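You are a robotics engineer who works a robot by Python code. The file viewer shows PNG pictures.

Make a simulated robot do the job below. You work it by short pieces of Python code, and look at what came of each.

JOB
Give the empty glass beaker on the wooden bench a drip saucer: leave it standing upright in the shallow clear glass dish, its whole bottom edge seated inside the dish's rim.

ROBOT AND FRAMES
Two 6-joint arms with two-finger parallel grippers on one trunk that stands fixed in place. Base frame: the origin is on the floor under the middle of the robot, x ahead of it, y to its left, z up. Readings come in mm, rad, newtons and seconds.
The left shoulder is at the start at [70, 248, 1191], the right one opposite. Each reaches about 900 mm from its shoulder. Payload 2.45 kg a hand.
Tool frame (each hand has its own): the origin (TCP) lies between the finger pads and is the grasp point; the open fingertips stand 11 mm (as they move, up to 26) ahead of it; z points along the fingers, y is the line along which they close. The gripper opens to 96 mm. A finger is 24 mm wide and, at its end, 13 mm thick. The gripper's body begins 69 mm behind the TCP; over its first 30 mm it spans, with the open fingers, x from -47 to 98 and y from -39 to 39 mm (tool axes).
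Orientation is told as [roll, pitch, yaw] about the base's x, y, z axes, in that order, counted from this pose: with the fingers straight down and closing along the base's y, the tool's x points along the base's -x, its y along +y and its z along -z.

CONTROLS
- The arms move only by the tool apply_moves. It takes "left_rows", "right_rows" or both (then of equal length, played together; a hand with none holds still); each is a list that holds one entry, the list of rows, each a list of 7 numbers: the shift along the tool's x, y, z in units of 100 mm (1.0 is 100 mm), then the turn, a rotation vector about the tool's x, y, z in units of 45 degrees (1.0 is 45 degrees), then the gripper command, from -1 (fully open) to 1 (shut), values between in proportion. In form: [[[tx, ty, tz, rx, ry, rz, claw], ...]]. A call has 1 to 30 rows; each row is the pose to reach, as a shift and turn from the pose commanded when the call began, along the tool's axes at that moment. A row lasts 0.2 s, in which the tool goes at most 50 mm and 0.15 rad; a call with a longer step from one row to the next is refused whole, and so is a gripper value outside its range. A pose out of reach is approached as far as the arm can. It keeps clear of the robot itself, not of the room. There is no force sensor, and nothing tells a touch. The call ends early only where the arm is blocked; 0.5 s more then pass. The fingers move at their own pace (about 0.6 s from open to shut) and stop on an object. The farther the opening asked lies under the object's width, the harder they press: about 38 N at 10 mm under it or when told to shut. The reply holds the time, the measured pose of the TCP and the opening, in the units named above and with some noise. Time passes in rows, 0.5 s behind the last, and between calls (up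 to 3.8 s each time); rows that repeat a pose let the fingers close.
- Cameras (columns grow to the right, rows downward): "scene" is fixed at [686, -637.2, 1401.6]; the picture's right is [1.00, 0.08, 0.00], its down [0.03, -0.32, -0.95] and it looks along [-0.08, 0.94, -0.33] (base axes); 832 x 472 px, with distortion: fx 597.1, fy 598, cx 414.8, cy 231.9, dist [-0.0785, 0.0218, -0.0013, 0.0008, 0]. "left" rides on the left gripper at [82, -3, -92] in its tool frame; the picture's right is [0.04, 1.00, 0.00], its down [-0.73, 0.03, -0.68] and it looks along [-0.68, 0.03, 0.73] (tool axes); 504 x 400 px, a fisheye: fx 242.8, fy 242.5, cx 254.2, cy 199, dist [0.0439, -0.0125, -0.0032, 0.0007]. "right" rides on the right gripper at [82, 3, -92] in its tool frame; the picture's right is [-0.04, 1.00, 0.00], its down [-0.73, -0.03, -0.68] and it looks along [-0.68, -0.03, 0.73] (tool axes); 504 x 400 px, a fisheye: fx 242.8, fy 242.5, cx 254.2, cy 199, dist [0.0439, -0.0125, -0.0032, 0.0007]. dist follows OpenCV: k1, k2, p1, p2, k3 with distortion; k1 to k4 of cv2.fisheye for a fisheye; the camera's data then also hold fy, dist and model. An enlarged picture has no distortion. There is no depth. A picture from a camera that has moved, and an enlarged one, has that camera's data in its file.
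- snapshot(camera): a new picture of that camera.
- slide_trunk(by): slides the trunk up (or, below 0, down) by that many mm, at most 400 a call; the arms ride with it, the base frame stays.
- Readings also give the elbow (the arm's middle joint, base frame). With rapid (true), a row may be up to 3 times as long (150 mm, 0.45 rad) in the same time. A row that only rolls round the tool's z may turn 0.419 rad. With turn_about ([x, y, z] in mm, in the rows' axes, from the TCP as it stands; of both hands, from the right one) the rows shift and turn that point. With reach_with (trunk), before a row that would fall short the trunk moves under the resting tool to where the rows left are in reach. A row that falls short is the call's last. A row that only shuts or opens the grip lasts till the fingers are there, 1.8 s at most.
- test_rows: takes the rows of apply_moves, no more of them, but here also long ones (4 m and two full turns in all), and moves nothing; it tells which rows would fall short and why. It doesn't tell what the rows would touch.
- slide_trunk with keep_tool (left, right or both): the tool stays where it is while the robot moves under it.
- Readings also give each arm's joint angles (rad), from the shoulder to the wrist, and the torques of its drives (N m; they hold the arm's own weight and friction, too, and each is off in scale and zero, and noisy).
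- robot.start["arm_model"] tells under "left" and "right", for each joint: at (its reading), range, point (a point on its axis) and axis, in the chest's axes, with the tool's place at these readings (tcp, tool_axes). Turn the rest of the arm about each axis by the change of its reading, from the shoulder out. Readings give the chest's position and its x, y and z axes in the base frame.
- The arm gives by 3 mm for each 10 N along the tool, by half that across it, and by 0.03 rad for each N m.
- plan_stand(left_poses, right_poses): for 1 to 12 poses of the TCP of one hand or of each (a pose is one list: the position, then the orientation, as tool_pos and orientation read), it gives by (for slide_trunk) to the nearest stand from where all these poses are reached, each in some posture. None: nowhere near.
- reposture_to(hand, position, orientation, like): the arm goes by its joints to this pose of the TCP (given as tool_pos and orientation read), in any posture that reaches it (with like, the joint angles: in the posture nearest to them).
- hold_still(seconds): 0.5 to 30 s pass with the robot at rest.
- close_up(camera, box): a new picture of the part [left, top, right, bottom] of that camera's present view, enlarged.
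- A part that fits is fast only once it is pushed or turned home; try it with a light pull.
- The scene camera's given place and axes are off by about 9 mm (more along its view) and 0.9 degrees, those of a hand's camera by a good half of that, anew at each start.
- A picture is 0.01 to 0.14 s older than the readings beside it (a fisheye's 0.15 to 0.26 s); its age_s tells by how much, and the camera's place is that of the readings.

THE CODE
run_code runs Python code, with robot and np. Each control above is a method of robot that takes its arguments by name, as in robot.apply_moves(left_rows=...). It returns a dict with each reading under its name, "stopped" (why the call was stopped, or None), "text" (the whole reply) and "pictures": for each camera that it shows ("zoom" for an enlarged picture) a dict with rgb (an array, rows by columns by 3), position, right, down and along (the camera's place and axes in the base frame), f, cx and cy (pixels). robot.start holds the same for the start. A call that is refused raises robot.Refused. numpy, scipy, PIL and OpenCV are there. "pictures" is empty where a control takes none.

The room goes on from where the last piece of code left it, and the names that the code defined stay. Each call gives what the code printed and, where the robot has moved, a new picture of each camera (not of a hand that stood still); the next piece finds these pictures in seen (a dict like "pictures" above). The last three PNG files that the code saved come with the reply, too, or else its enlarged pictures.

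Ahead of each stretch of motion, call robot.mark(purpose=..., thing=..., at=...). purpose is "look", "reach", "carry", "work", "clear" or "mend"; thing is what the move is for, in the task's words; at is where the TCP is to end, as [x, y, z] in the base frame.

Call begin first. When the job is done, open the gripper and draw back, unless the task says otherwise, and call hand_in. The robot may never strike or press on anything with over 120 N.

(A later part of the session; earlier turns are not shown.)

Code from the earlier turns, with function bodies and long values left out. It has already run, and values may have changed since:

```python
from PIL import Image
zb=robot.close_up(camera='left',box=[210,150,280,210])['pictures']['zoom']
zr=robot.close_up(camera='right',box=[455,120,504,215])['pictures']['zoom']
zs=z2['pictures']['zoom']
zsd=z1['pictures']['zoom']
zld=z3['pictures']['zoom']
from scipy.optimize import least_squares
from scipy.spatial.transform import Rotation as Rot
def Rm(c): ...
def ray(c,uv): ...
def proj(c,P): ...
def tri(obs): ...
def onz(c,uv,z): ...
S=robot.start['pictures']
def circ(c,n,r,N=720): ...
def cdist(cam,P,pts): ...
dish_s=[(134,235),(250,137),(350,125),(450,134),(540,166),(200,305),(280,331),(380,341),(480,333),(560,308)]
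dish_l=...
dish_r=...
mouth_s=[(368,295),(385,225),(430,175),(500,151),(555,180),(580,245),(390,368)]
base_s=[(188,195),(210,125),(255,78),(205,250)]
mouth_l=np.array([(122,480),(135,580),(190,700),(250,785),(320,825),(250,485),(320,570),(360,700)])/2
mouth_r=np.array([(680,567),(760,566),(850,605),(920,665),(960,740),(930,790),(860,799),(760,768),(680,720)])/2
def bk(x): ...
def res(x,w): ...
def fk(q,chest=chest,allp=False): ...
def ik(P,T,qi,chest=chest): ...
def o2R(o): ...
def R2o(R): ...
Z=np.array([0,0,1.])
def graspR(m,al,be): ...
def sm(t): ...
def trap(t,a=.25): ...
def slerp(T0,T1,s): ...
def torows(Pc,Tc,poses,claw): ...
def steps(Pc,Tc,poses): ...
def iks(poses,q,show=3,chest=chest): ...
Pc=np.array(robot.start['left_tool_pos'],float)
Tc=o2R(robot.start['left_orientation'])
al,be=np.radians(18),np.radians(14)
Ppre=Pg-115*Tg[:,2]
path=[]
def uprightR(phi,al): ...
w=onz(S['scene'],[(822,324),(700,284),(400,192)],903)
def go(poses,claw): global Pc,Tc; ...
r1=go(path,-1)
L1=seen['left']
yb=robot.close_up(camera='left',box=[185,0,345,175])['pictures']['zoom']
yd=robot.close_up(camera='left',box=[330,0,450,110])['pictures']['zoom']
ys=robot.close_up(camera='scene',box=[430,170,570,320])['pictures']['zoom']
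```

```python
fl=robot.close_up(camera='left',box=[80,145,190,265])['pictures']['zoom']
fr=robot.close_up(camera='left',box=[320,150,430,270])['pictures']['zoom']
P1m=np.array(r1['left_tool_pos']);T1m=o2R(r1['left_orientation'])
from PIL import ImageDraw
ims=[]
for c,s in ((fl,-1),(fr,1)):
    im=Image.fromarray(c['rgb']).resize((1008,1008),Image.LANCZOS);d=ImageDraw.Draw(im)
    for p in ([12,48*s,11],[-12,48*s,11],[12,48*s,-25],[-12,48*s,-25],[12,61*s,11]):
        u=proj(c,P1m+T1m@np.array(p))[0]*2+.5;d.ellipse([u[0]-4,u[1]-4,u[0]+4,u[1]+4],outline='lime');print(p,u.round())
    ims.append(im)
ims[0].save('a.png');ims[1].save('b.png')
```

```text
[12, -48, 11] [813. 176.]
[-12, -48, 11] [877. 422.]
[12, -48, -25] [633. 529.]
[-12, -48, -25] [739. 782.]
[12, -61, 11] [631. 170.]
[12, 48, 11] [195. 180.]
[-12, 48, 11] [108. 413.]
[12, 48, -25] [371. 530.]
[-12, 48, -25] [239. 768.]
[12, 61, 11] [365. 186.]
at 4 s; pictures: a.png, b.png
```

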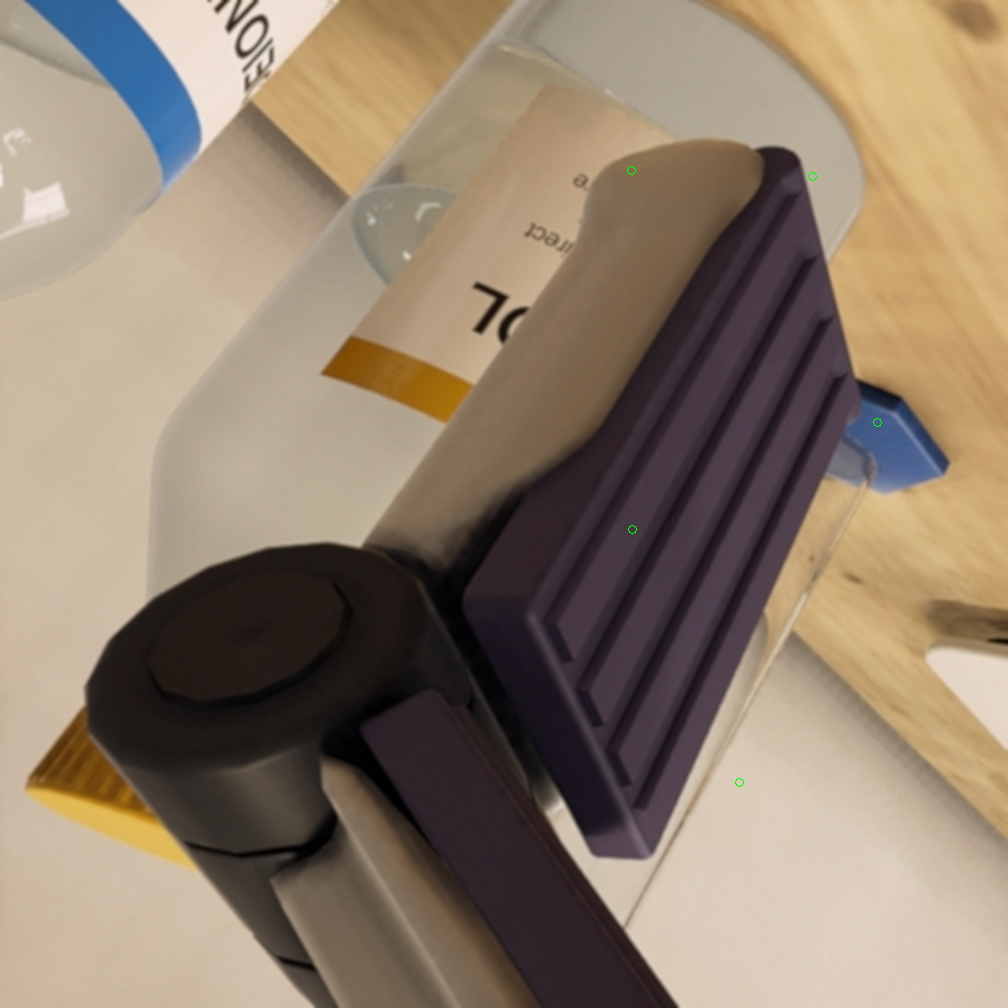

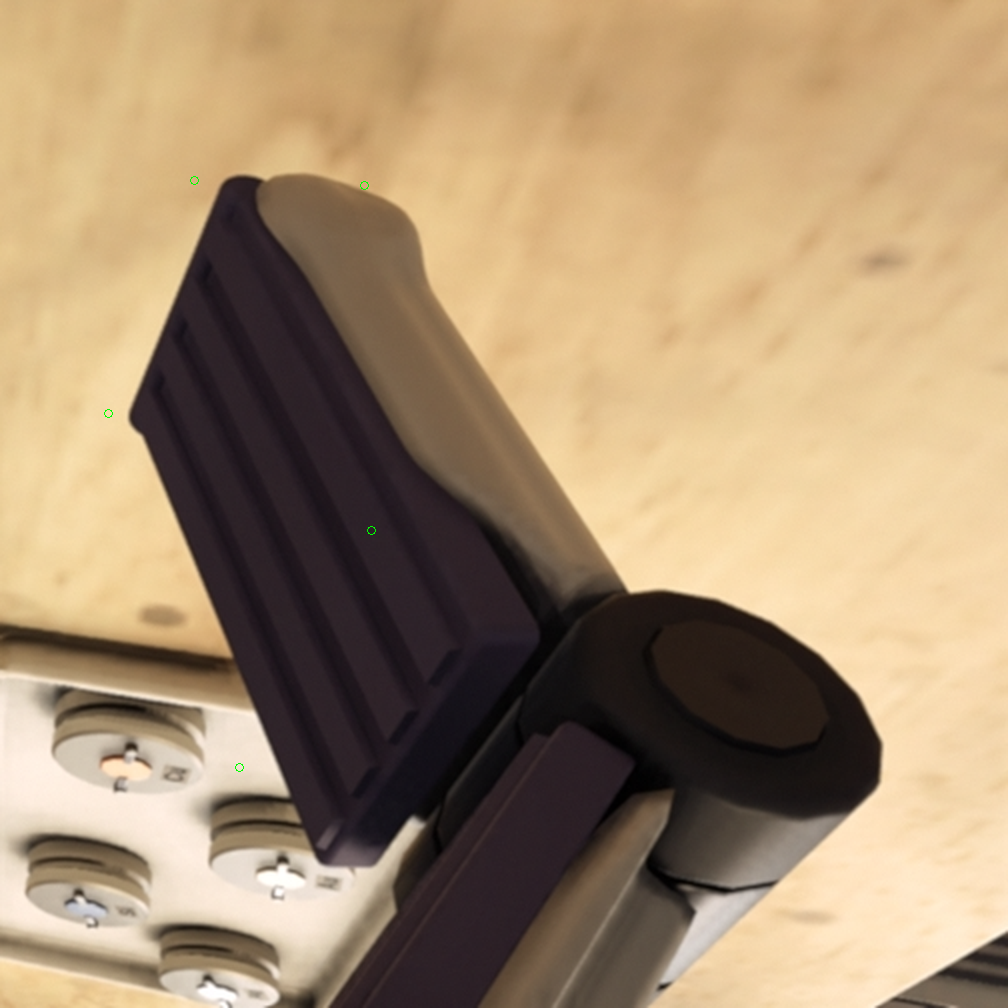

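```python
def adj(c,e):
    R=Rm(c);c2=dict(c);c2['position']=c['position']+R.T@e[:3]
    R2=Rot.from_rotvec(e[3:6]).as_matrix()@R
    c2['right'],c2['down'],c2['along']=R2;return c2
H=lambda p:(np.array(p,float)-.5)/2
mouth_y=H([(274,470),(285,430),(310,400),(560,367),(620,392),(665,428),(687,480),(675,525),(630,570),(570,590),(500,595),(420,587),(350,565),(300,530)])
base_y=H([(335,905),(370,937),(420,957),(470,962),(520,952),(560,928)])
sil_y=H([(283,560),(298,700),(315,830),(668,570),(635,730),(600,870)])
sil_l=H([(200,402),(400,298),(640,180),(400,793),(600,698),(830,597)])
sil_s=[(350,77),(470,132),(230,275),(340,342)]
ro_y=H([(313,345),(335,240),(400,152),(520,105),(620,137),(700,230),(734,370),(715,480)])
ro_l=H([(62,440),(100,345),(190,283),(290,260),(400,281),(135,585)])
ro_r=H([(444,675),(490,595),(600,520),(740,463),(810,456),(865,480),(490,710),(570,704)])
dish_y=H([(713,500),(700,410),(650,340),(560,308),(450,313),(330,365),(200,470),(110,600),(75,740),(90,830),(160,903),(260,925),(380,903),(500,835),(620,720),(690,610)])
br_y=H([(450,397),(540,420),(590,520),(565,635),(480,750),(370,825),(260,843),(170,805),(137,715),(160,600),(320,435)])
br_l=[(137,235),(160,170),(230,143),(300,160),(360,210),(376,270),(345,330),(275,351),(200,330),(155,285)]
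br_s=[(192,283),(240,232),(350,211),(460,227),(530,265),(543,293)]
base_l2=H([(700,345),(745,440),(800,525),(875,530),(830,395),(760,255),(710,190)])[3:]
fpairs=[((797,158),(224,187)),((860,410),(130,415)),((530,612),(472,637)),((648,856),(320,860)),((254,635),(740,684))]
def sil(c,pts,p,a,r):
    d=ray(c,pts);n=np.cross(d,a);n/=np.linalg.norm(n,axis=1,keepdims=True)
    return np.abs(n@(p-c['position']))-r
def pres(c,uv,P):
    d=ray(c,uv)[0];v=P-c['position'];return v-d*(d@v)
def fingers(eL):
    a=adj(fl,eL);b=adj(fr,eL);out=[];pts=[]
    for ul,ur in fpairs:
        o=T1m.T@(a['position']-P1m);d1=T1m.T@ray(a,H(ul))[0];d2=T1m.T@ray(b,H(ur))[0]
        F=np.array([1,-1,1]);t=np.linalg.lstsq(np.c_[d1,-d2*F],o*F-o,rcond=None)[0]
        p1=o+t[0]*d1;p2=(o+t[1]*d2)*F;out.append(p1-p2);pts.append(p1)
    return np.array(out),np.array(pts)
def atY(c,uv,y):
    o=T1m.T@(c['position']-P1m);d=T1m.T@ray(c,uv)[0];return o+d*(y-o[1])/d[1]
def parts(x):
    eL,eS,eR=x[:6],x[6:12],x[12:18];mm,b,a,r=bk(x[18:25]);rm=x[25];D=x[26:30];B=x[30:34];Rg=x[34:38];kn=x[38:41]
    A=lambda c:adj(c,eL);Sx=lambda c:adj(c,eS);Rr=lambda c:adj(c,eR)
    o={}
    o['prior']=np.r_[eL[:3]/3,eL[3:]/.006,eS[:3]/6,eS[3:]/.01,eR[:3]/3,eR[3:]/.006]
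    M=circ(mm,a,rm,120);Bc=circ(b,a,r-.5,120)
    o['mouth']=np.r_[cdist(A(yb),M,mouth_y)/.5,cdist(Sx(zs),M,mouth_s),cdist(A(zb),M,mouth_l)/1.5,cdist(Rr(zr),M,mouth_r[1:-1])/1.5]
    o['base']=np.r_[cdist(A(yb),Bc,base_y)/.5,cdist(Sx(zs),Bc,base_s),cdist(A(zb),Bc,base_l2)]
    o['sil']=np.r_[sil(A(yb),sil_y,mm,a,r)/.5,sil(A(zb),sil_l,mm,a,r),sil(Sx(zs),sil_s,mm,a,r)]
    C=circ(D[:3],Z,D[3],120);o['dish']=np.r_[cdist(A(yd),C,dish_y)/.5,cdist(A(zld),C,dish_l),cdist(Sx(zsd),C,dish_s),cdist(Rr(zr),C,dish_r)/1.5]
    C=circ(B[:3],Z,B[3],120);o['brown']=np.r_[cdist(A(yd),C,br_y)/.5,cdist(A(zld),C,br_l),cdist(Sx(zsd),C,br_s)]
    C=circ(Rg[:3],Z,Rg[3],120);o['ring']=np.r_[cdist(A(yb),C,ro_y)/.7,cdist(A(zb),C,ro_l),cdist(Rr(zr),C,ro_r)/1.5]
    o['knot']=np.r_[pres(A(yd),H((480,886)),kn),pres(A(zld),(243,46),kn),pres(Sx(zsd),(47,278),kn),pres(Rr(zr),(429,44),kn)]
    fo=[]
    for ul,ur in fpairs[:2]:
        p=atY(A(fl),H(ul),-48.5);p2=atY(A(fr),H(ur),48.5);fo+=[(p[0]-p2[0])/1.5,(p[2]-p2[2])/1.5,((p[2]+p2[2])/2-10.5)/2]
    o['fing']=np.array(fo)
    return o
x0=np.r_[np.zeros(18),772,372,941,2.12,-.05,93,35,36,688,304,920,43.5,688,304,906,32,775,365,906,41,630,308,904]
fB=least_squares(lambda x:np.concatenate(list(parts(x).values())),x0,loss='soft_l1',x_scale=np.r_[[1,1,1,.003,.003,.003]*3,1,1,1,.02,.02,np.ones(18)])
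x=fB.x;np.set_printoptions(suppress=True,precision=2,linewidth=160)
print('eL',x[:3],np.degrees(x[3:6]));print('eS',x[6:9],np.degrees(x[9:12]));print('eR',x[12:15],np.degrees(x[15:18]))
print('beaker',bk(x[18:25]),np.degrees(x[21:23]),x[23],x[25]);print('dish',x[26:30],'brown',x[30:34],'ring',x[34:38],'knot',x[38:41])
for k,v in parts(x).items():print(k,v.round(1))
for ul,ur in fpairs[:4]:print(atY(adj(fl,x[:6]),H(ul),-48.5),atY(adj(fr,x[:6]),H(ur),48.5))
print(np.sqrt(np.diag(np.linalg.inv(fB.jac.T@fB.jac)))[18:])
```

```text
eL [-0.63  2.01  2.91] [-0.18 -0.15  0.65]
eS [-0.5   1.65 -1.98] [ 0.14  0.3  -0.3 ]
eR [0.18 0.52 3.78] [-0.01  0.82 -0.32]
beaker (array([770.72, 370.86, 938.68]), array([721.76, 449.53, 932.86]), array([-0.53,  0.85, -0.06]), np.float64(34.68644651955336)) [121.9  -3.6] 92.84681798083187 34.89080247461387
dish [694.64 302.06 912.87  43.42] brown [694.23 302.03 900.35  32.81] ring [769.47 377.24 899.24  41.09] knot [634.78 304.71 899.01]
prior [-0.2  0.7  1.  -0.5 -0.4  1.9 -0.1  0.3 -0.3  0.2  0.5 -0.5  0.1  0.2  1.3 -0.   2.4 -0.9]
mouth [ 0.4  0.3 -0.4 -0.6 -0.2  0.1  0.8  0.6 -1.3 -0.5  0.8  0.8 -0.1 -0.4 -0.2 -0.9 -0.3 -0.3  0.4 -0.2 -0.1  0.3  0.7  0.6  0.8  0.1 -0.3  1.   0.  -1.   0.2
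  1.2 -0.4 -0.5  0.8  2.1]
base [-0.8 -0.4  0.2  0.1  0.2  0.7 -0.1  0.4  0.2  0.5  0.4  0.1  0.3 -0.1]
sil [ 0.4  0.8 -0.1 -0.4  1.7  1.4 -0.2  0.1 -0.4 -0.5 -0.9 -0.2 -1.1 -0.3 -0.8 -0.2]
dish [-0.8 -0.8  0.7 -0.3  1.3  0.2 -0.3 -0.6 -1.5 -0.2  0.1  0.2  0.8 -0.9 -0.9  1.1 -0.2 -0.1  0.7 -0.3  1.1  0.2 -0.1  0.6 -0.4 -0.1  0.4  0.3  0.5  0.1  0.2
  0.3  0.   0.3 -0.1 -0.4 -0.1  0.8  2.1 -1.5 -0.9  0.1  1.   0.5 -0.2  0.1  0.9  0.7  0.7 -0.5]
brown [-0.3 -0.1 -0.6  0.4  1.   2.1 -0.1 -0.4 -0.9  2.2  1.1 -0.3  0.3 -0.1 -0.8 -0.1 -0.3 -0.2 -0.5 -0.2 -0.6 -0.4 -0.3 -0.3 -0.2  0.5  0.4]
ring [ 0.  -0.3 -0.7  0.4  0.  -0.8 -0.3  1.7  0.2 -0.3 -0.7 -0.1 -0.4 -0.2  0.9  0.6 -0.2  0.5  0.1  0.   0.5  0.4]
knot [ 0.  -0.1 -0.  -0.3 -0.1 -0.1  0.4 -0.  -0.1 -0.1  0.2  0.3]
fing [ 0.1  0.4 -0.4 -0.  -0.1 -0.3]
[ 10.94 -48.5   10.11] [10.75 48.5   9.47]
[-12.61 -48.5    9.88] [-12.58  48.5    9.97]
[ 12.41 -48.5  -34.31] [ 11.81  48.5  -33.9 ]
[ -9.16 -48.5  -34.36] [-10.18  48.5  -33.76]
[0.74 0.86 1.78 0.01 0.01 0.69 0.29 0.28 0.8  0.85 1.77 0.21 0.83 0.83 1.88 0.19 0.82 0.89 1.96 0.27 0.93 1.04 1.96]
at 4 s; pictures: none, as the robot has not moved
```

```python
eL=x[:6].copy();eS=x[6:12].copy();xB=x.copy()
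mm,bb,aa,rr=bk(x[18:25]);m=-aa
Tg=graspR(m,al,be);Cg=bb+51*m;Pg=Cg-5*Tg[:,2]
print(Pg,R2o(Tg))
for g,zt in ((96,11),(70,20)):
    print(g,min((Pg+Tg@np.array([sx*12,sy*(g/2+13),zt]))[2] for sx in(-1,1) for sy in(-1,1)))
Pc,Tc=P1m,T1m
N=8;path=[]
lat=(Pg-Pc)-Tg[:,2]*((Pg-Pc)@Tg[:,2]);print('lat',Tg.T@lat)
for i in range(1,N+1):
    s=trap(i/N,.35);s2=min(1,s*1.8)
    path.append((Pc+(Pg-Pc-lat)*s+lat*s2,slerp(Tc,Tg,s2)))
print(steps(Pc,Tc,path));print(robot.test_rows(left_rows=torows(Pc,Tc,path,-1))['text'])
robot.mark(purpose='reach',thing='empty glass beaker',at=[float(v) for v in Pg.round()])
r2=go(path,-1)
```

```text
[748.34 404.65 940.76] [-0.25 -0.24  2.2 ]
96 912.8105435743961
70 907.4860286338662
lat [1.65 4.06 0.  ]
(np.float64(22.355865943458163), 0.00880377005172005)
every row is in reach
time: 7.2
left_tool_pos: [746.4, 404.1, 940.5]
left_orientation: [-0.258, -0.247, 2.199]
left_finger_gap: 95.9
left_joint angles: [1.822, 0.136, 0.0, 0.724, -0.438, -1.018, 2.251]
left_joint torques: [26.1, -0.78, -0.33, -7.48, -0.35, -0.05, -0.08]
left_elbow: [435.9, 302.4, 1254.4]
right_tool_pos: [565.1, -247.6, 1188.7]
right_orientation: [-0.001, 0.001, 0.0]
right_finger_gap: 96.0
right_joint angles: [2.677, 0.0, 0.0, 1.58, -0.002, -1.094, 0.0]
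right_joint torques: [15.7, -0.37, -1.15, -5.61, 0.07, 0.04, -0.06]
right_elbow: [265.5, -248.7, 1510.8]
left joints allow a turn about the tool's z of: [5.236, -0.698]
trunk travel left (down, up): [-675.0, 165.0]
chest position: [4.1, -0.3, 1190.5]
chest axes: [[1.0, 0.0, -0.0045], [0.0, 1.0, -0.0004], [0.0045, 0.0004, 1.0]]
err [-1.9 -0.5 -0.3] [ 0.45 -0.13 -0.41]
at 7 s; pictures: scene, left
```

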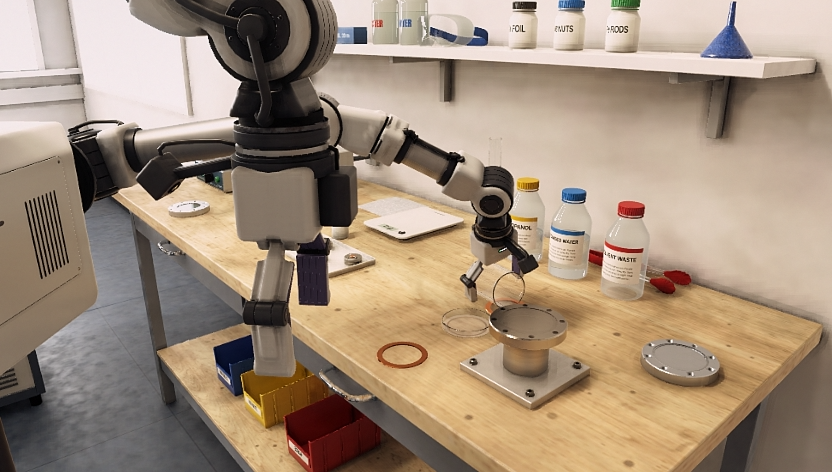

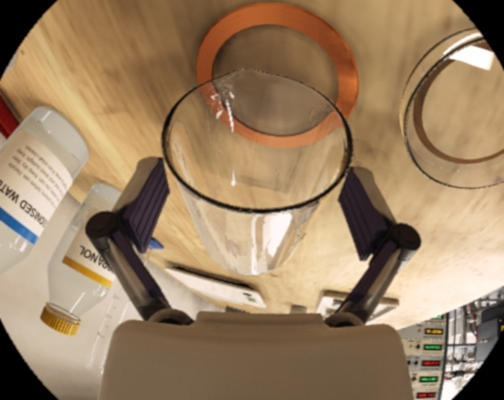

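```python
L2=seen['left'];P2m=np.array(r2['left_tool_pos']);T2m=o2R(r2['left_orientation'])
wb=robot.close_up(camera='left',box=[140,55,375,290])['pictures']['zoom']
wr=robot.close_up(camera='left',box=[175,0,380,170])['pictures']['zoom']
ws=robot.close_up(camera='scene',box=[435,245,555,335])['pictures']['zoom']
def overlay(c,e,curves,name,k=2):
    c=adj(c,e);im=Image.fromarray(c['rgb']);im=im.resize((im.width*k,im.height*k),Image.LANCZOS);d=ImageDraw.Draw(im)
    for C in curves:
        for u in proj(c,C)*k+(k-1)/2: d.ellipse([u[0]-1.5,u[1]-1.5,u[0]+1.5,u[1]+1.5],fill='lime')
    im.save(name)
cv=[circ(mm,aa,xB[25],48),circ(bb,aa,rr,48),circ(xB[34:37],Z,xB[37],48),circ(xB[26:29],Z,xB[29],48)]
overlay(wb,eL,cv,'a.png');overlay(L2,eL,cv,'b.png');overlay(ws,eS,cv,'c.png')
```

```text
at 7 s; pictures: a.png, b.png, c.png
```

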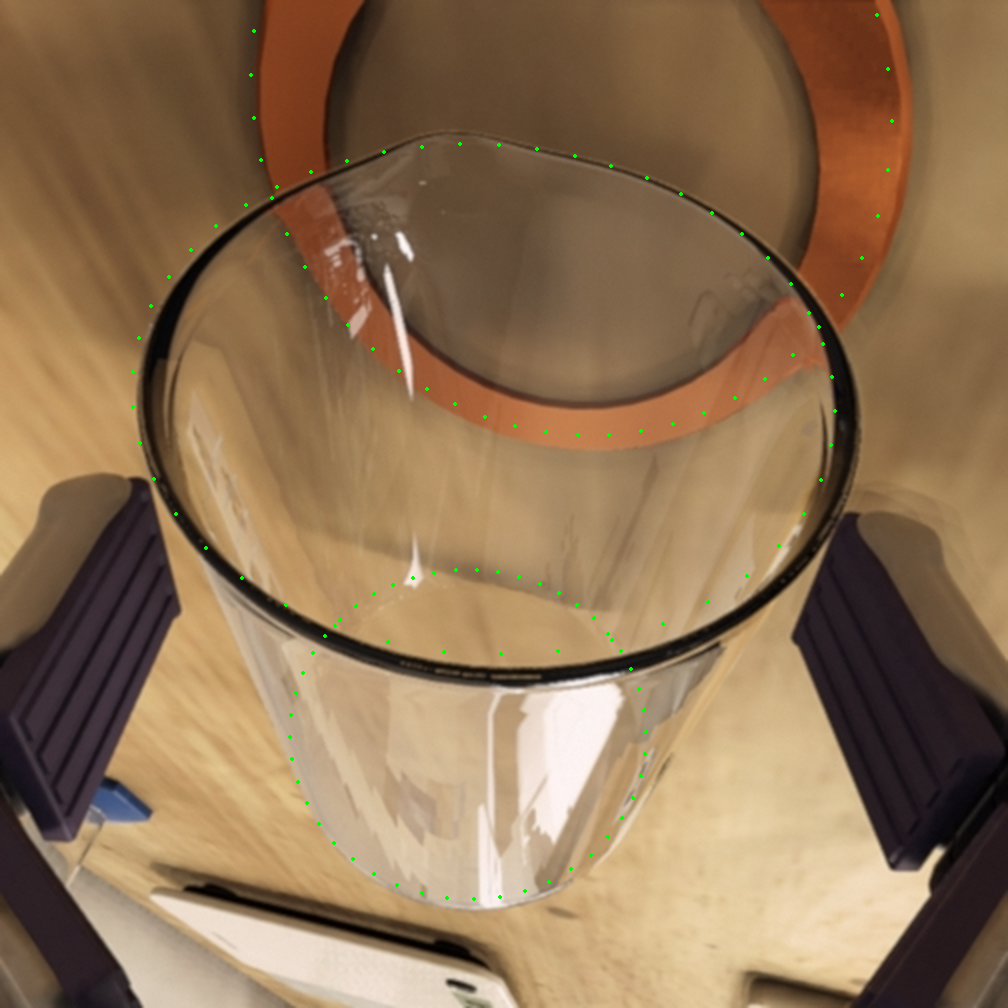

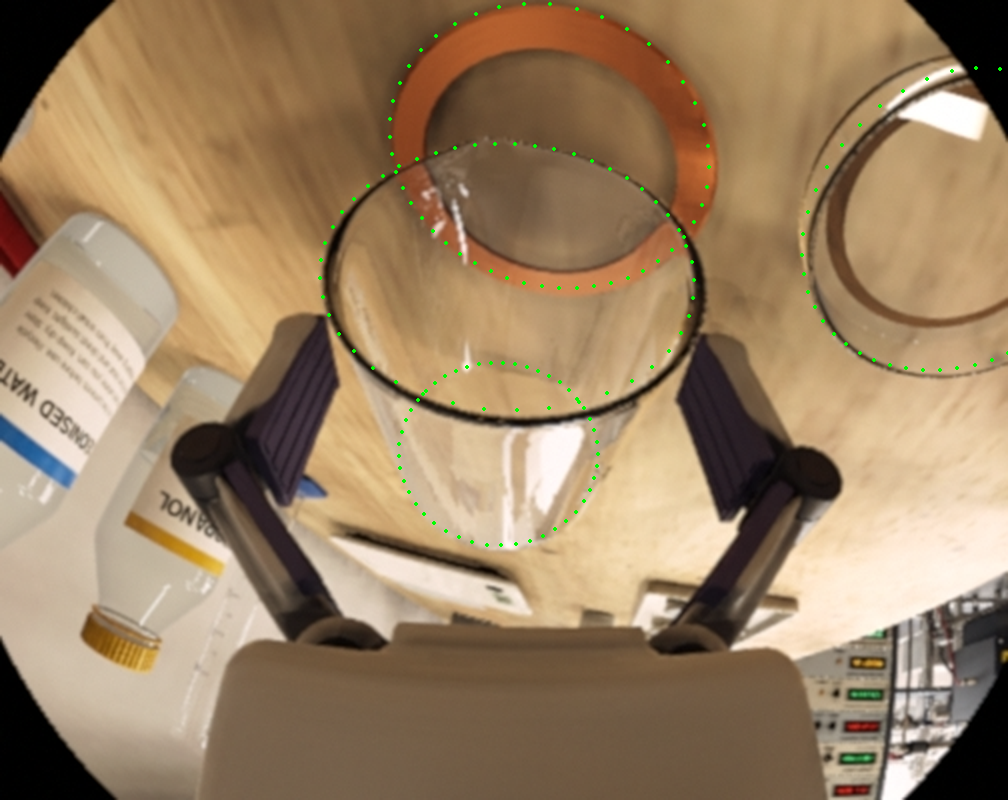

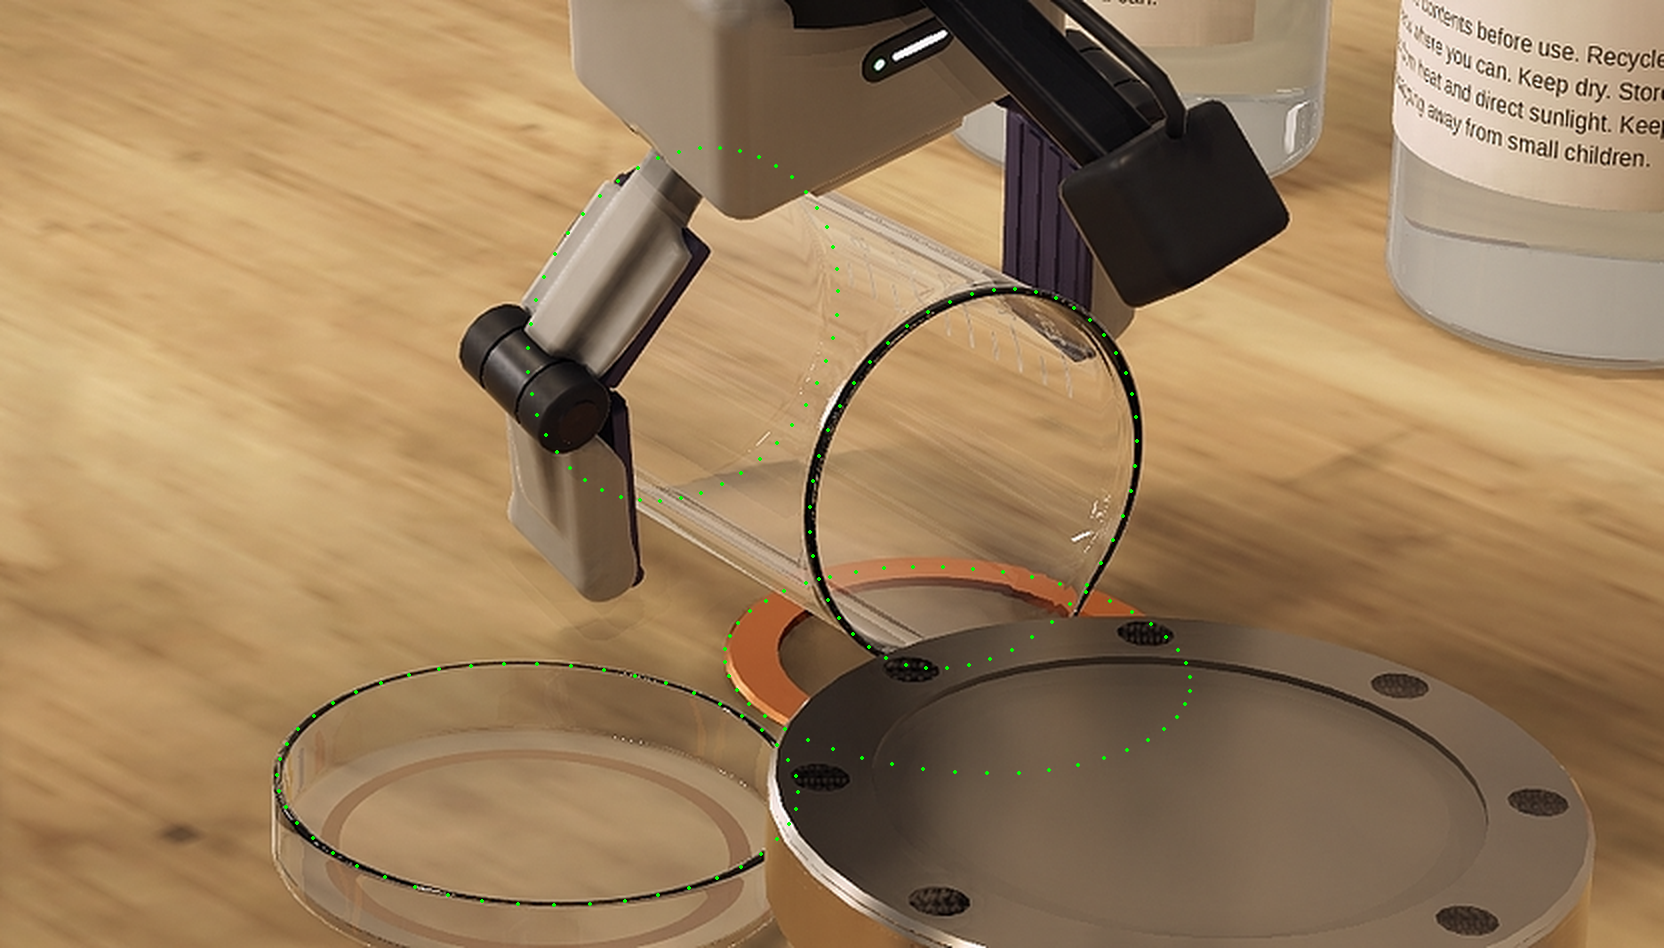

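```python
Pc,Tc=P2m,T2m
CL=1-2*62.5/96
robot.mark(purpose='reach',thing='empty glass beaker',at=[float(v) for v in Pc.round()])
r3=robot.apply_moves(left_rows=[[[0,0,0,0,0,0,CL]]])
print(r3['left_finger_gap'],r3['left_tool_pos'],r3['left_orientation'],r3['stopped'])
assert 65<r3['left_finger_gap']<73
phi=np.radians(-50);Tf=uprightR(phi,al)
Dc=np.array([694.,302,901]);bt=Tg.T@(bb-Pg);print('base in tool',bt)
Ph=Dc+[0,0,34]-Tf@bt
N=18;path=[]
c1=Pc+np.array([-4,0,105]);c2=Ph+np.array([12,25,45])
for i in range(1,N+1):
    t=i/N;s=trap(t,.22)
    P=(1-s)**3*Pc+3*s*(1-s)**2*c1+3*s*s*(1-s)*c2+s**3*Ph
    sr=trap(np.clip((t-.14)/.82,0,1),.24)
    path.append((P,slerp(Tc,Tf,sr)))
print(steps(Pc,Tc,path))
mt=Tg.T@m
for P,T in path:
    c=circ(P+T@bt,T@mt,35,40);k=c[:,2].argmin();print(P.round(),c[k].round())
iks(path,np.array(r3['left_joint angles']))
tr=robot.test_rows(left_rows=torows(Pc,Tc,path,CL))['text'];print(tr)
```

```text
67.5 [745.9, 403.8, 941.0] [-0.252, -0.24, 2.199] None
base in tool [-48.5   -0.    20.76]
(np.float64(15.435236682650155), 0.13517106251218167)
[746. 404. 943.] [722. 448. 901.]
[746. 404. 951.] [722. 448. 909.]
[745. 403. 964.] [721. 447. 921.]
[743. 400. 979.] [720. 443. 934.]
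[740. 395. 993.] [719. 435. 945.]
[ 736.  389. 1004.] [718. 424. 951.]
[ 731.  381. 1012.] [717. 410. 954.]
[ 727.  373. 1017.] [717. 395. 956.]
[ 722.  364. 1020.] [716. 379. 956.]
[ 717.  355. 1021.] [716. 362. 955.]
[ 711.  345. 1020.] [715. 345. 954.]
[ 707.  336. 1016.] [714. 328. 951.]
[ 702.  327. 1011.] [710. 309. 949.]
[ 698.  319. 1005.] [714. 296. 945.]
[694. 313. 998.] [714. 284. 942.]
[692. 309. 992.] [713. 277. 939.]
[691. 306. 989.] [713. 273. 936.]
[691. 306. 988.] [694. 337. 935.]
0 [746. 404. 943.] [ 1.8   0.13  0.    0.67 -0.43 -1.05  2.24] 0.0 elbow [ 440.  299. 1244.] wrist [ 732.  334. 1137.]
3 [743. 400. 979.] [ 1.9   0.14  0.    0.77 -0.4  -1.03  2.23] 0.0 elbow [ 432.  302. 1281.] wrist [ 725.  337. 1175.]
6 [ 731.  381. 1012.] [ 2.1   0.23  0.    1.06 -0.13 -0.78  2.06] 0.0 elbow [ 402.  335. 1347.] wrist [ 682.  376. 1212.]
9 [ 717.  355. 1021.] [ 2.2   0.36  0.    1.3   0.43 -0.59  1.56] 0.0 elbow [ 374.  379. 1372.] wrist [ 631.  419. 1198.]
12 [ 702.  327. 1011.] [ 2.17  0.46  0.    1.45  1.15 -0.68  0.86] 0.0 elbow [ 366.  417. 1353.] wrist [ 588.  447. 1135.]
15 [692. 309. 992.] [ 2.04  0.5   0.    1.47  1.5  -0.96  0.55] 0.0 elbow [ 380.  427. 1311.] wrist [ 567.  457. 1062.]
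17 [691. 306. 988.] [ 2.02  0.49  0.    1.47  1.53 -1.    0.53] 0.0 elbow [ 383.  426. 1304.] wrist [ 565.  456. 1051.]
every row is in reach
at 8 s; pictures: scene, left
```

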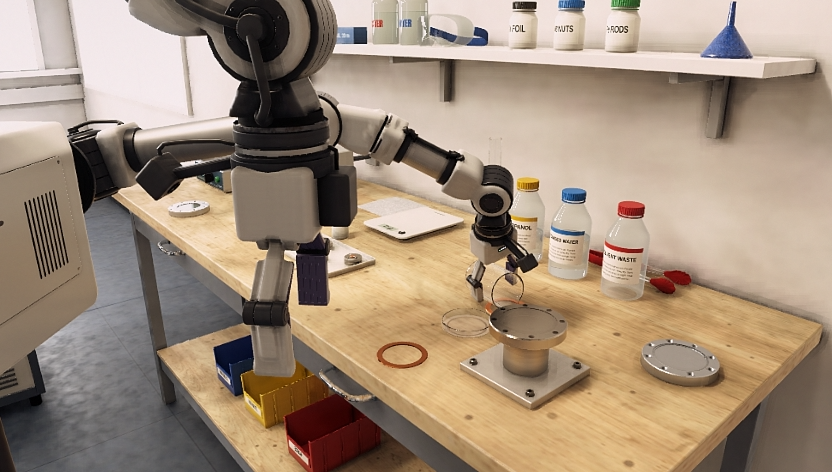

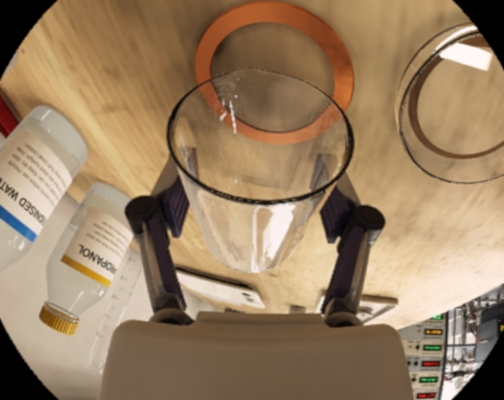

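```python
robot.mark(purpose='carry',thing='empty glass beaker',at=[float(v) for v in Ph.round()])
r4=go(path,CL)
L4=seen['left'];P4m=np.array(r4['left_tool_pos']);T4m=o2R(r4['left_orientation'])
vb=robot.close_up(camera='left',box=[140,55,375,290])['pictures']['zoom']
vd=robot.close_up(camera='left',box=[185,150,325,300])['pictures']['zoom']
vs=robot.close_up(camera='scene',box=[395,235,535,345])['pictures']['zoom']
for c,n in ((vb,'a'),(vd,'b'),(vs,'c')):
    im=Image.fromarray(c['rgb']);im.resize((im.width*2,im.height*2),Image.LANCZOS).save(n+'.png')
```

```text
time: 12.7
left_tool_pos: [690.1, 305.3, 988.9]
left_orientation: [0.01, 1.26, 2.281]
left_finger_gap: 67.5
left_joint angles: [2.032, 0.501, 0.0, 1.496, 1.543, -0.993, 0.504]
left_joint torques: [22.28, -4.78, -0.3, -4.98, 0.5, -1.26, -0.09]
left_elbow: [379.7, 428.5, 1312.0]
right_tool_pos: [563.6, -248.6, 1188.4]
right_orientation: [-0.001, 0.001, 0.0]
right_finger_gap: 96.0
right_joint angles: [2.676, 0.0, 0.0, 1.578, -0.002, -1.096, 0.0]
right_joint torques: [15.59, -0.57, -1.08, -6.68, 0.12, 0.0, -0.17]
right_elbow: [266.4, -245.8, 1513.2]
left joints allow a turn about the tool's z of: [3.491, -2.443]
trunk travel left (down, up): [-675.0, 165.0]
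chest position: [4.5, 1.1, 1188.9]
chest axes: [[1.0, 0.0, -0.0043], [0.0, 1.0, -0.0009], [0.0043, 0.0009, 1.0]]
err [-0.8 -0.3  1.4] [-0.26  0.01  0.15]
at 13 s; pictures: scene, left, a.png, b.png, c.png
```

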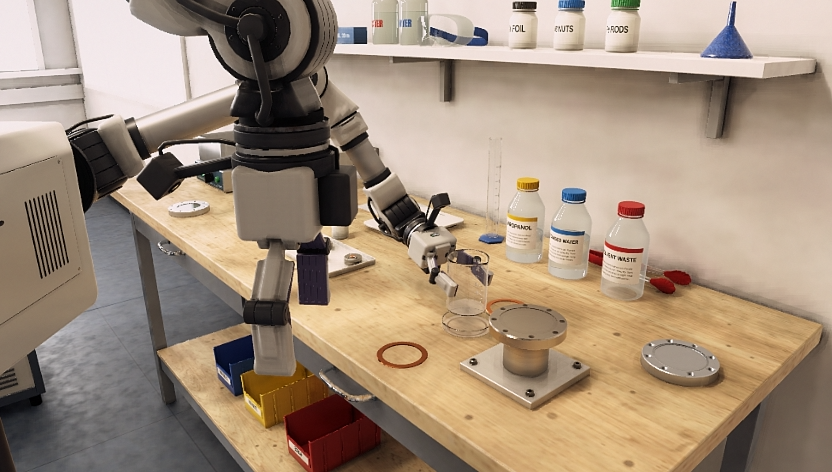

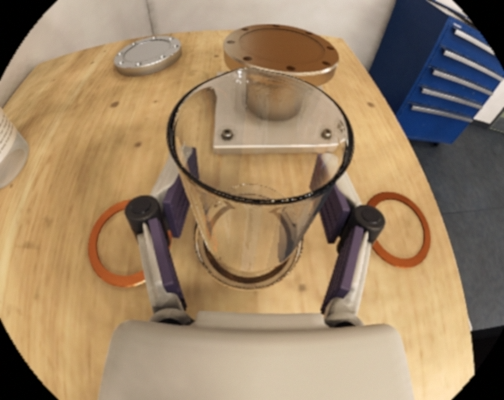

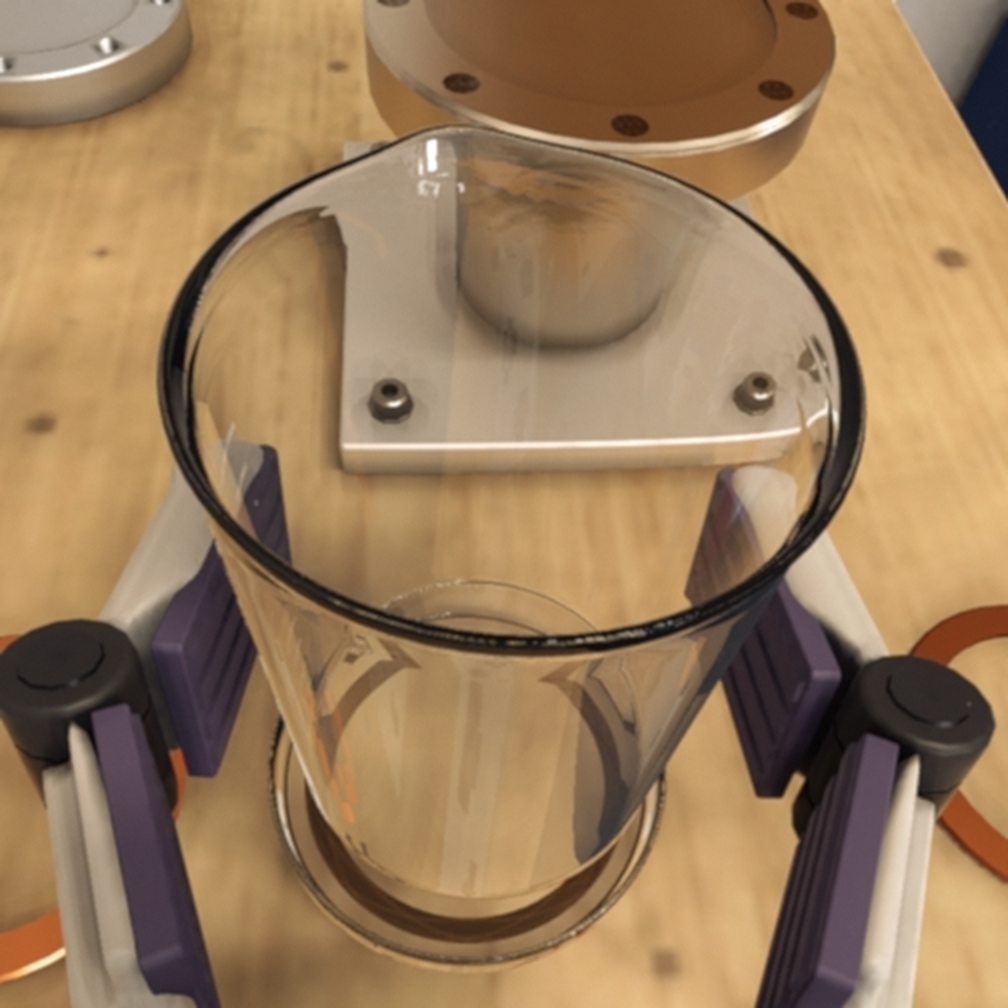

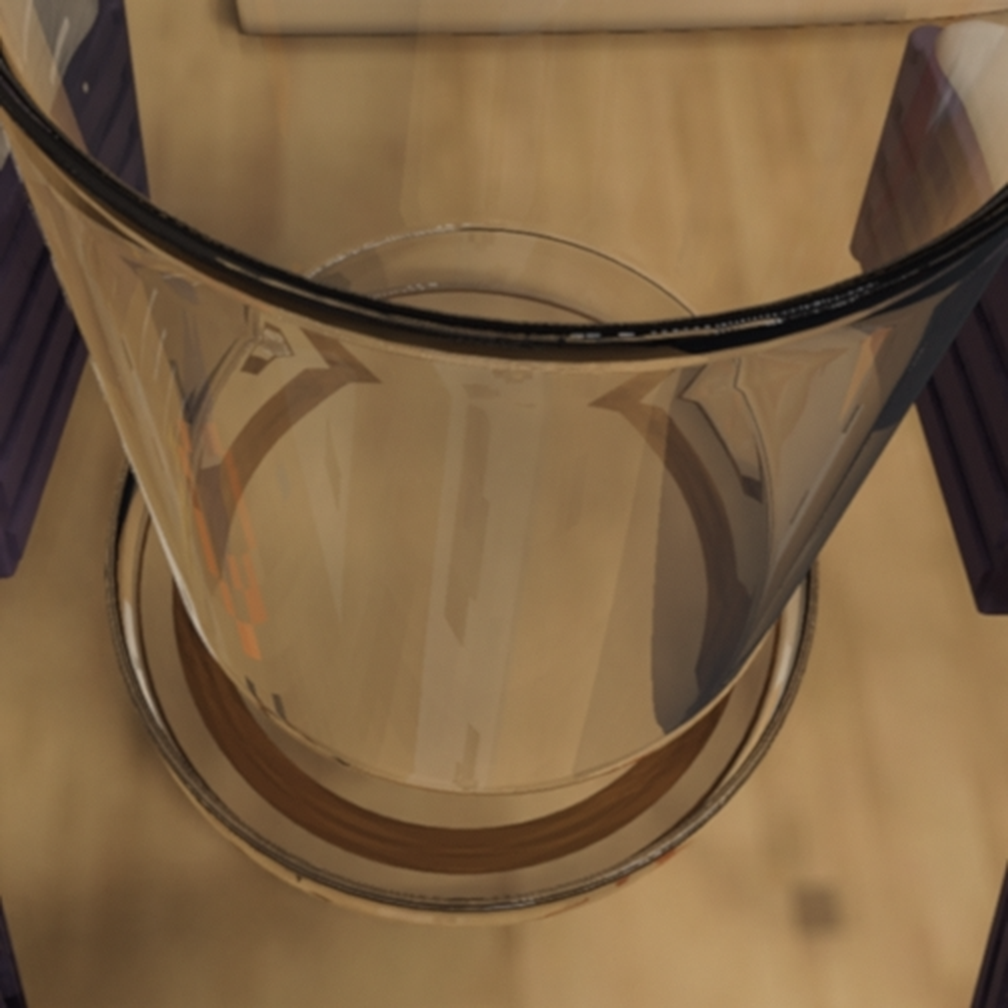

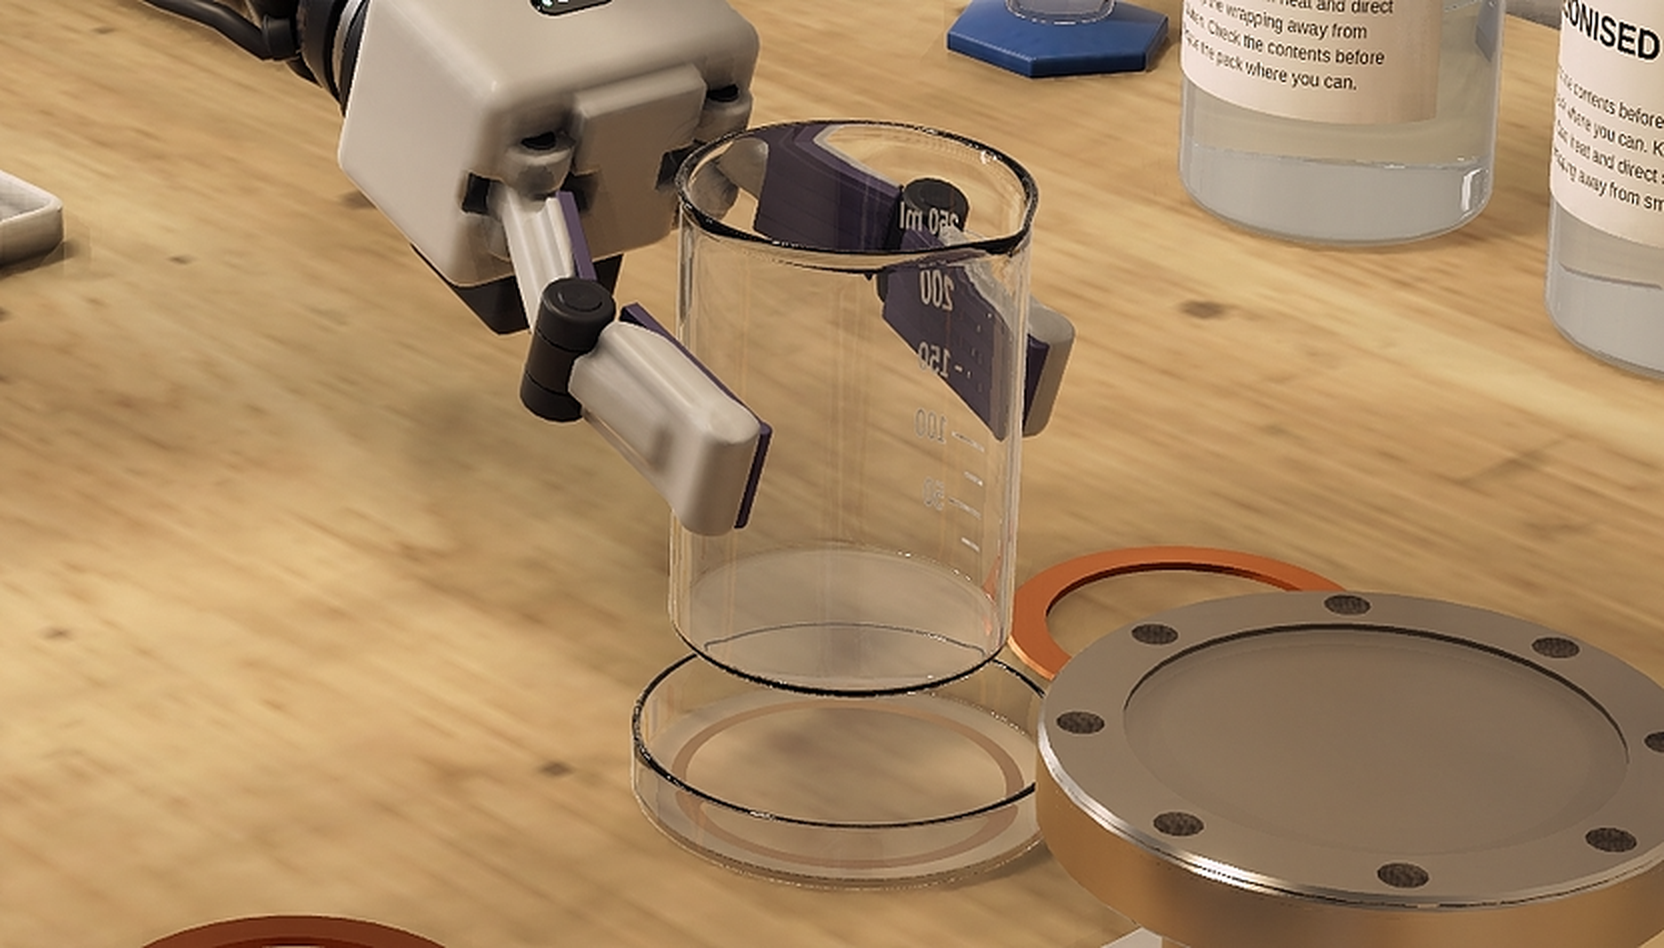

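```python
m_v=H([(172,380),(190,300),(250,222),(320,175),(560,145),(660,177),(760,235),(830,315),(852,410),(830,495),(760,580),(650,632),(520,642),(400,627),(290,575),(210,495)])
b_v=H([(260,708),(330,757),(400,784),(480,794),(560,786),(640,757)])
s_v=H([(50,250),(120,440),(180,590),(915,410),(815,560)])
d_v=H([(112,580),(125,670),(180,780),(260,850),(370,893),(480,904),(600,885),(710,810),(785,700),(808,600)])
br_v=H([(330,800),(400,822),(470,829),(560,815),(640,770)])
m_s=H([(680,182),(720,142),(790,124),(860,122),(940,133),(1010,162),(1034,200),(800,246),(720,226)])
b_s=H([(690,648),(760,682),(850,695),(930,685),(990,657)])
s_s=H([(677,300),(670,580),(1031,280),(1014,600)])
d_s=H([(636,730),(660,680),(660,772),(730,806),(850,826),(950,818),(1020,795),(1020,675)])
def parts2(x):
    o=parts(x[:41]);eL,eS=x[:6],x[6:12];L,r,rm=x[23],x[24],x[25]
    b=x[41:44];a=np.array([x[44],x[45],1]);a/=np.linalg.norm(a);dp=x[46:52]
    A=lambda c:adj(c,eL+dp);Sx=lambda c:adj(c,eS)
    o['dp']=np.r_[dp[:3]/.7,dp[3:]/.003]
    M=circ(b+a*L,a,rm,120);B=circ(b,a,r-.5,120);D=circ(x[26:29],Z,x[29],120);Br=circ(x[30:33],Z,x[33],120)
    o['m2']=np.r_[cdist(A(vb),M,m_v)/.4,cdist(Sx(vs),M,m_s)/.7]
    o['b2']=np.r_[cdist(A(vd),B,b_v)/.5,cdist(Sx(vs),B,b_s)/.7]
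    o['s2']=np.r_[sil(A(vd),s_v,b,a,r)/.5,sil(Sx(vs),s_s,b,a,r)/.7]
    o['d2']=np.r_[cdist(A(vd),D,d_v)/.5,cdist(Sx(vs),D,d_s)/.7,cdist(A(vd),Br,br_v)/.5,pres(A(vd),H((815,908)),x[38:41]),pres(Sx(vs),H((553,769)),x[38:41])]
    return o
x0=np.r_[xB,694,302,936,0,0,np.zeros(6)]
f2=least_squares(lambda x:np.concatenate(list(parts2(x).values())),x0,loss='soft_l1',x_scale=np.r_[[1,1,1,.003,.003,.003]*3,1,1,1,.02,.02,np.ones(21),.02,.02,1,1,1,.003,.003,.003])
x=f2.x
print('eL',x[:3],np.degrees(x[3:6]));print('eS',x[6:9],np.degrees(x[9:12]))
print('L r rm',x[23:26]);print('dish',x[26:30],'brown',x[30:34],'ring',x[34:38],'knot',x[38:41])
print('base',x[41:44],'tilt deg',np.degrees(x[44:46]),'dp',x[46:])
for k in ('m2','b2','s2','d2'):print(k,parts2(x)[k].round(1))
sd=np.sqrt(np.diag(np.linalg.inv(f2.jac.T@f2.jac)));print(sd[41:44],np.degrees(sd[44:46]))
print('base in tool',T4m.T@(x[41:44]-P4m))
```

```text
eL [-0.56  1.27  1.72] [-0.05 -0.15  0.9 ]
eS [ 0.9   3.45 -1.34] [ 0.09  0.35 -0.08]
L r rm [93.58 34.78 34.72]
dish [695.71 301.35 912.67  43.45] brown [695.3  301.31 900.19  32.83] ring [770.39 376.85 899.12  41.13] knot [635.74 303.6  898.82]
base [693.36 302.02 936.93] tilt deg [ 0.5  -0.22] dp [ 0.5   0.2  -0.28  0.   -0.    0.  ]
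m2 [-1.4 -1.2 -0.1  1.4  2.2  0.6  0.1 -0.2 -1.6 -1.8 -0.   0.8 -0.2  0.9  0.3 -0.8 -0.2 -0.1  0.4  0.3  0.1 -0.3  0.2 -0.5  0.3]
b2 [ 0.3  0.3  0.3  0.   0.1  0.2  0.3  0.3  0.4 -0.2 -0.6]
s2 [-0.2  0.2 -0.3  0.3 -0.2 -0.3 -0.2  0.3 -0. ]
d2 [-0.4  0.1  1.2  0.7 -0.7 -0.9  0.8 -0.1 -0.3 -0.4  0.1 -0.9  0.9 -0.1 -0.4 -0.4  0.2 -0.   0.8 -0.9 -1.1  0.1  1.4 -0.3  0.5 -0.1  0.5  0.1  0.1]
[0.61 0.58 0.82] [0.28 0.29]
base in tool [-48.07  -0.54  20.28]
at 13 s; pictures: none, as the robot has not moved
```

```python
x2=x.copy();eL=x[:6].copy();eS=x[6:12].copy()
bt=T4m.T@(x[41:44]-P4m);a=np.array([x[44],x[45],1]);a/=np.linalg.norm(a)
Tp=Rot.from_rotvec(np.cross(a,Z)).as_matrix()@T4m
Dc=np.array([695.5,301.3,899.6]);Pp=Dc-Tp@bt;print(Pp,Pp-P4m)
Pc,Tc=P4m,T4m
fr_=[.1,.33,.6,.8,.92,.975,1.0]
path=[]
for s in fr_:
    s2=min(1,s*2.2);d=Pp-Pc
    path.append((Pc+d*np.array([s2,s2,s]),slerp(Tc,Tp,s2)))
robot.mark(purpose='carry',thing='empty glass beaker',at=[float(v) for v in Pp.round()])
r5=go(path,CL)
P5m=np.array(r5['left_tool_pos']);T5m=o2R(r5['left_orientation'])
ud=robot.close_up(camera='left',box=[175,150,335,320])['pictures']['zoom']
us=robot.close_up(camera='scene',box=[425,292,510,345])['pictures']['zoom']
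print('base now',P5m+T5m@bt)
Image.fromarray(ud['rgb']).resize((1008,1008),Image.LANCZOS).save('a.png')
overlay(us,eS,[circ([695.5,301.3,900.3],Z,34.3,48),circ(x[26:29],Z,x[29],48)],'b.png')
```

```text
[691.79 304.78 951.52] [  1.69  -0.52 -37.38]
time: 14.3
left_tool_pos: [692.2, 304.7, 956.2]
left_orientation: [-0.005, 1.276, 2.272]
left_finger_gap: 67.5
left_joint angles: [1.932, 0.478, 0.0, 1.435, 1.595, -1.051, 0.468]
left_joint torques: [14.68, -2.39, -0.36, -2.79, -0.16, 0.93, -0.1]
left_elbow: [394.3, 418.8, 1279.9]
right_tool_pos: [563.3, -248.3, 1189.3]
right_orientation: [-0.001, 0.001, 0.0]
right_finger_gap: 96.0
right_joint angles: [2.672, 0.0, 0.0, 1.574, -0.002, -1.096, 0.0]
right_joint torques: [15.31, -1.49, -0.97, -5.61, 0.14, -0.1, -0.04]
right_elbow: [268.1, -249.8, 1511.6]
left joints allow a turn about the tool's z of: [3.491, -2.443]
trunk travel left (down, up): [-675.0, 165.0]
chest position: [3.9, 0.2, 1190.8]
chest axes: [[1.0, -0.0001, -0.003], [0.0001, 1.0, -0.0002], [0.003, 0.0002, 1.0]]
err [ 0.4 -0.1  4.7] [-0.31 -0.29  0.3 ]
base now [696.19 300.96 904.31]
at 14 s; pictures: scene, left, a.png, b.png
```

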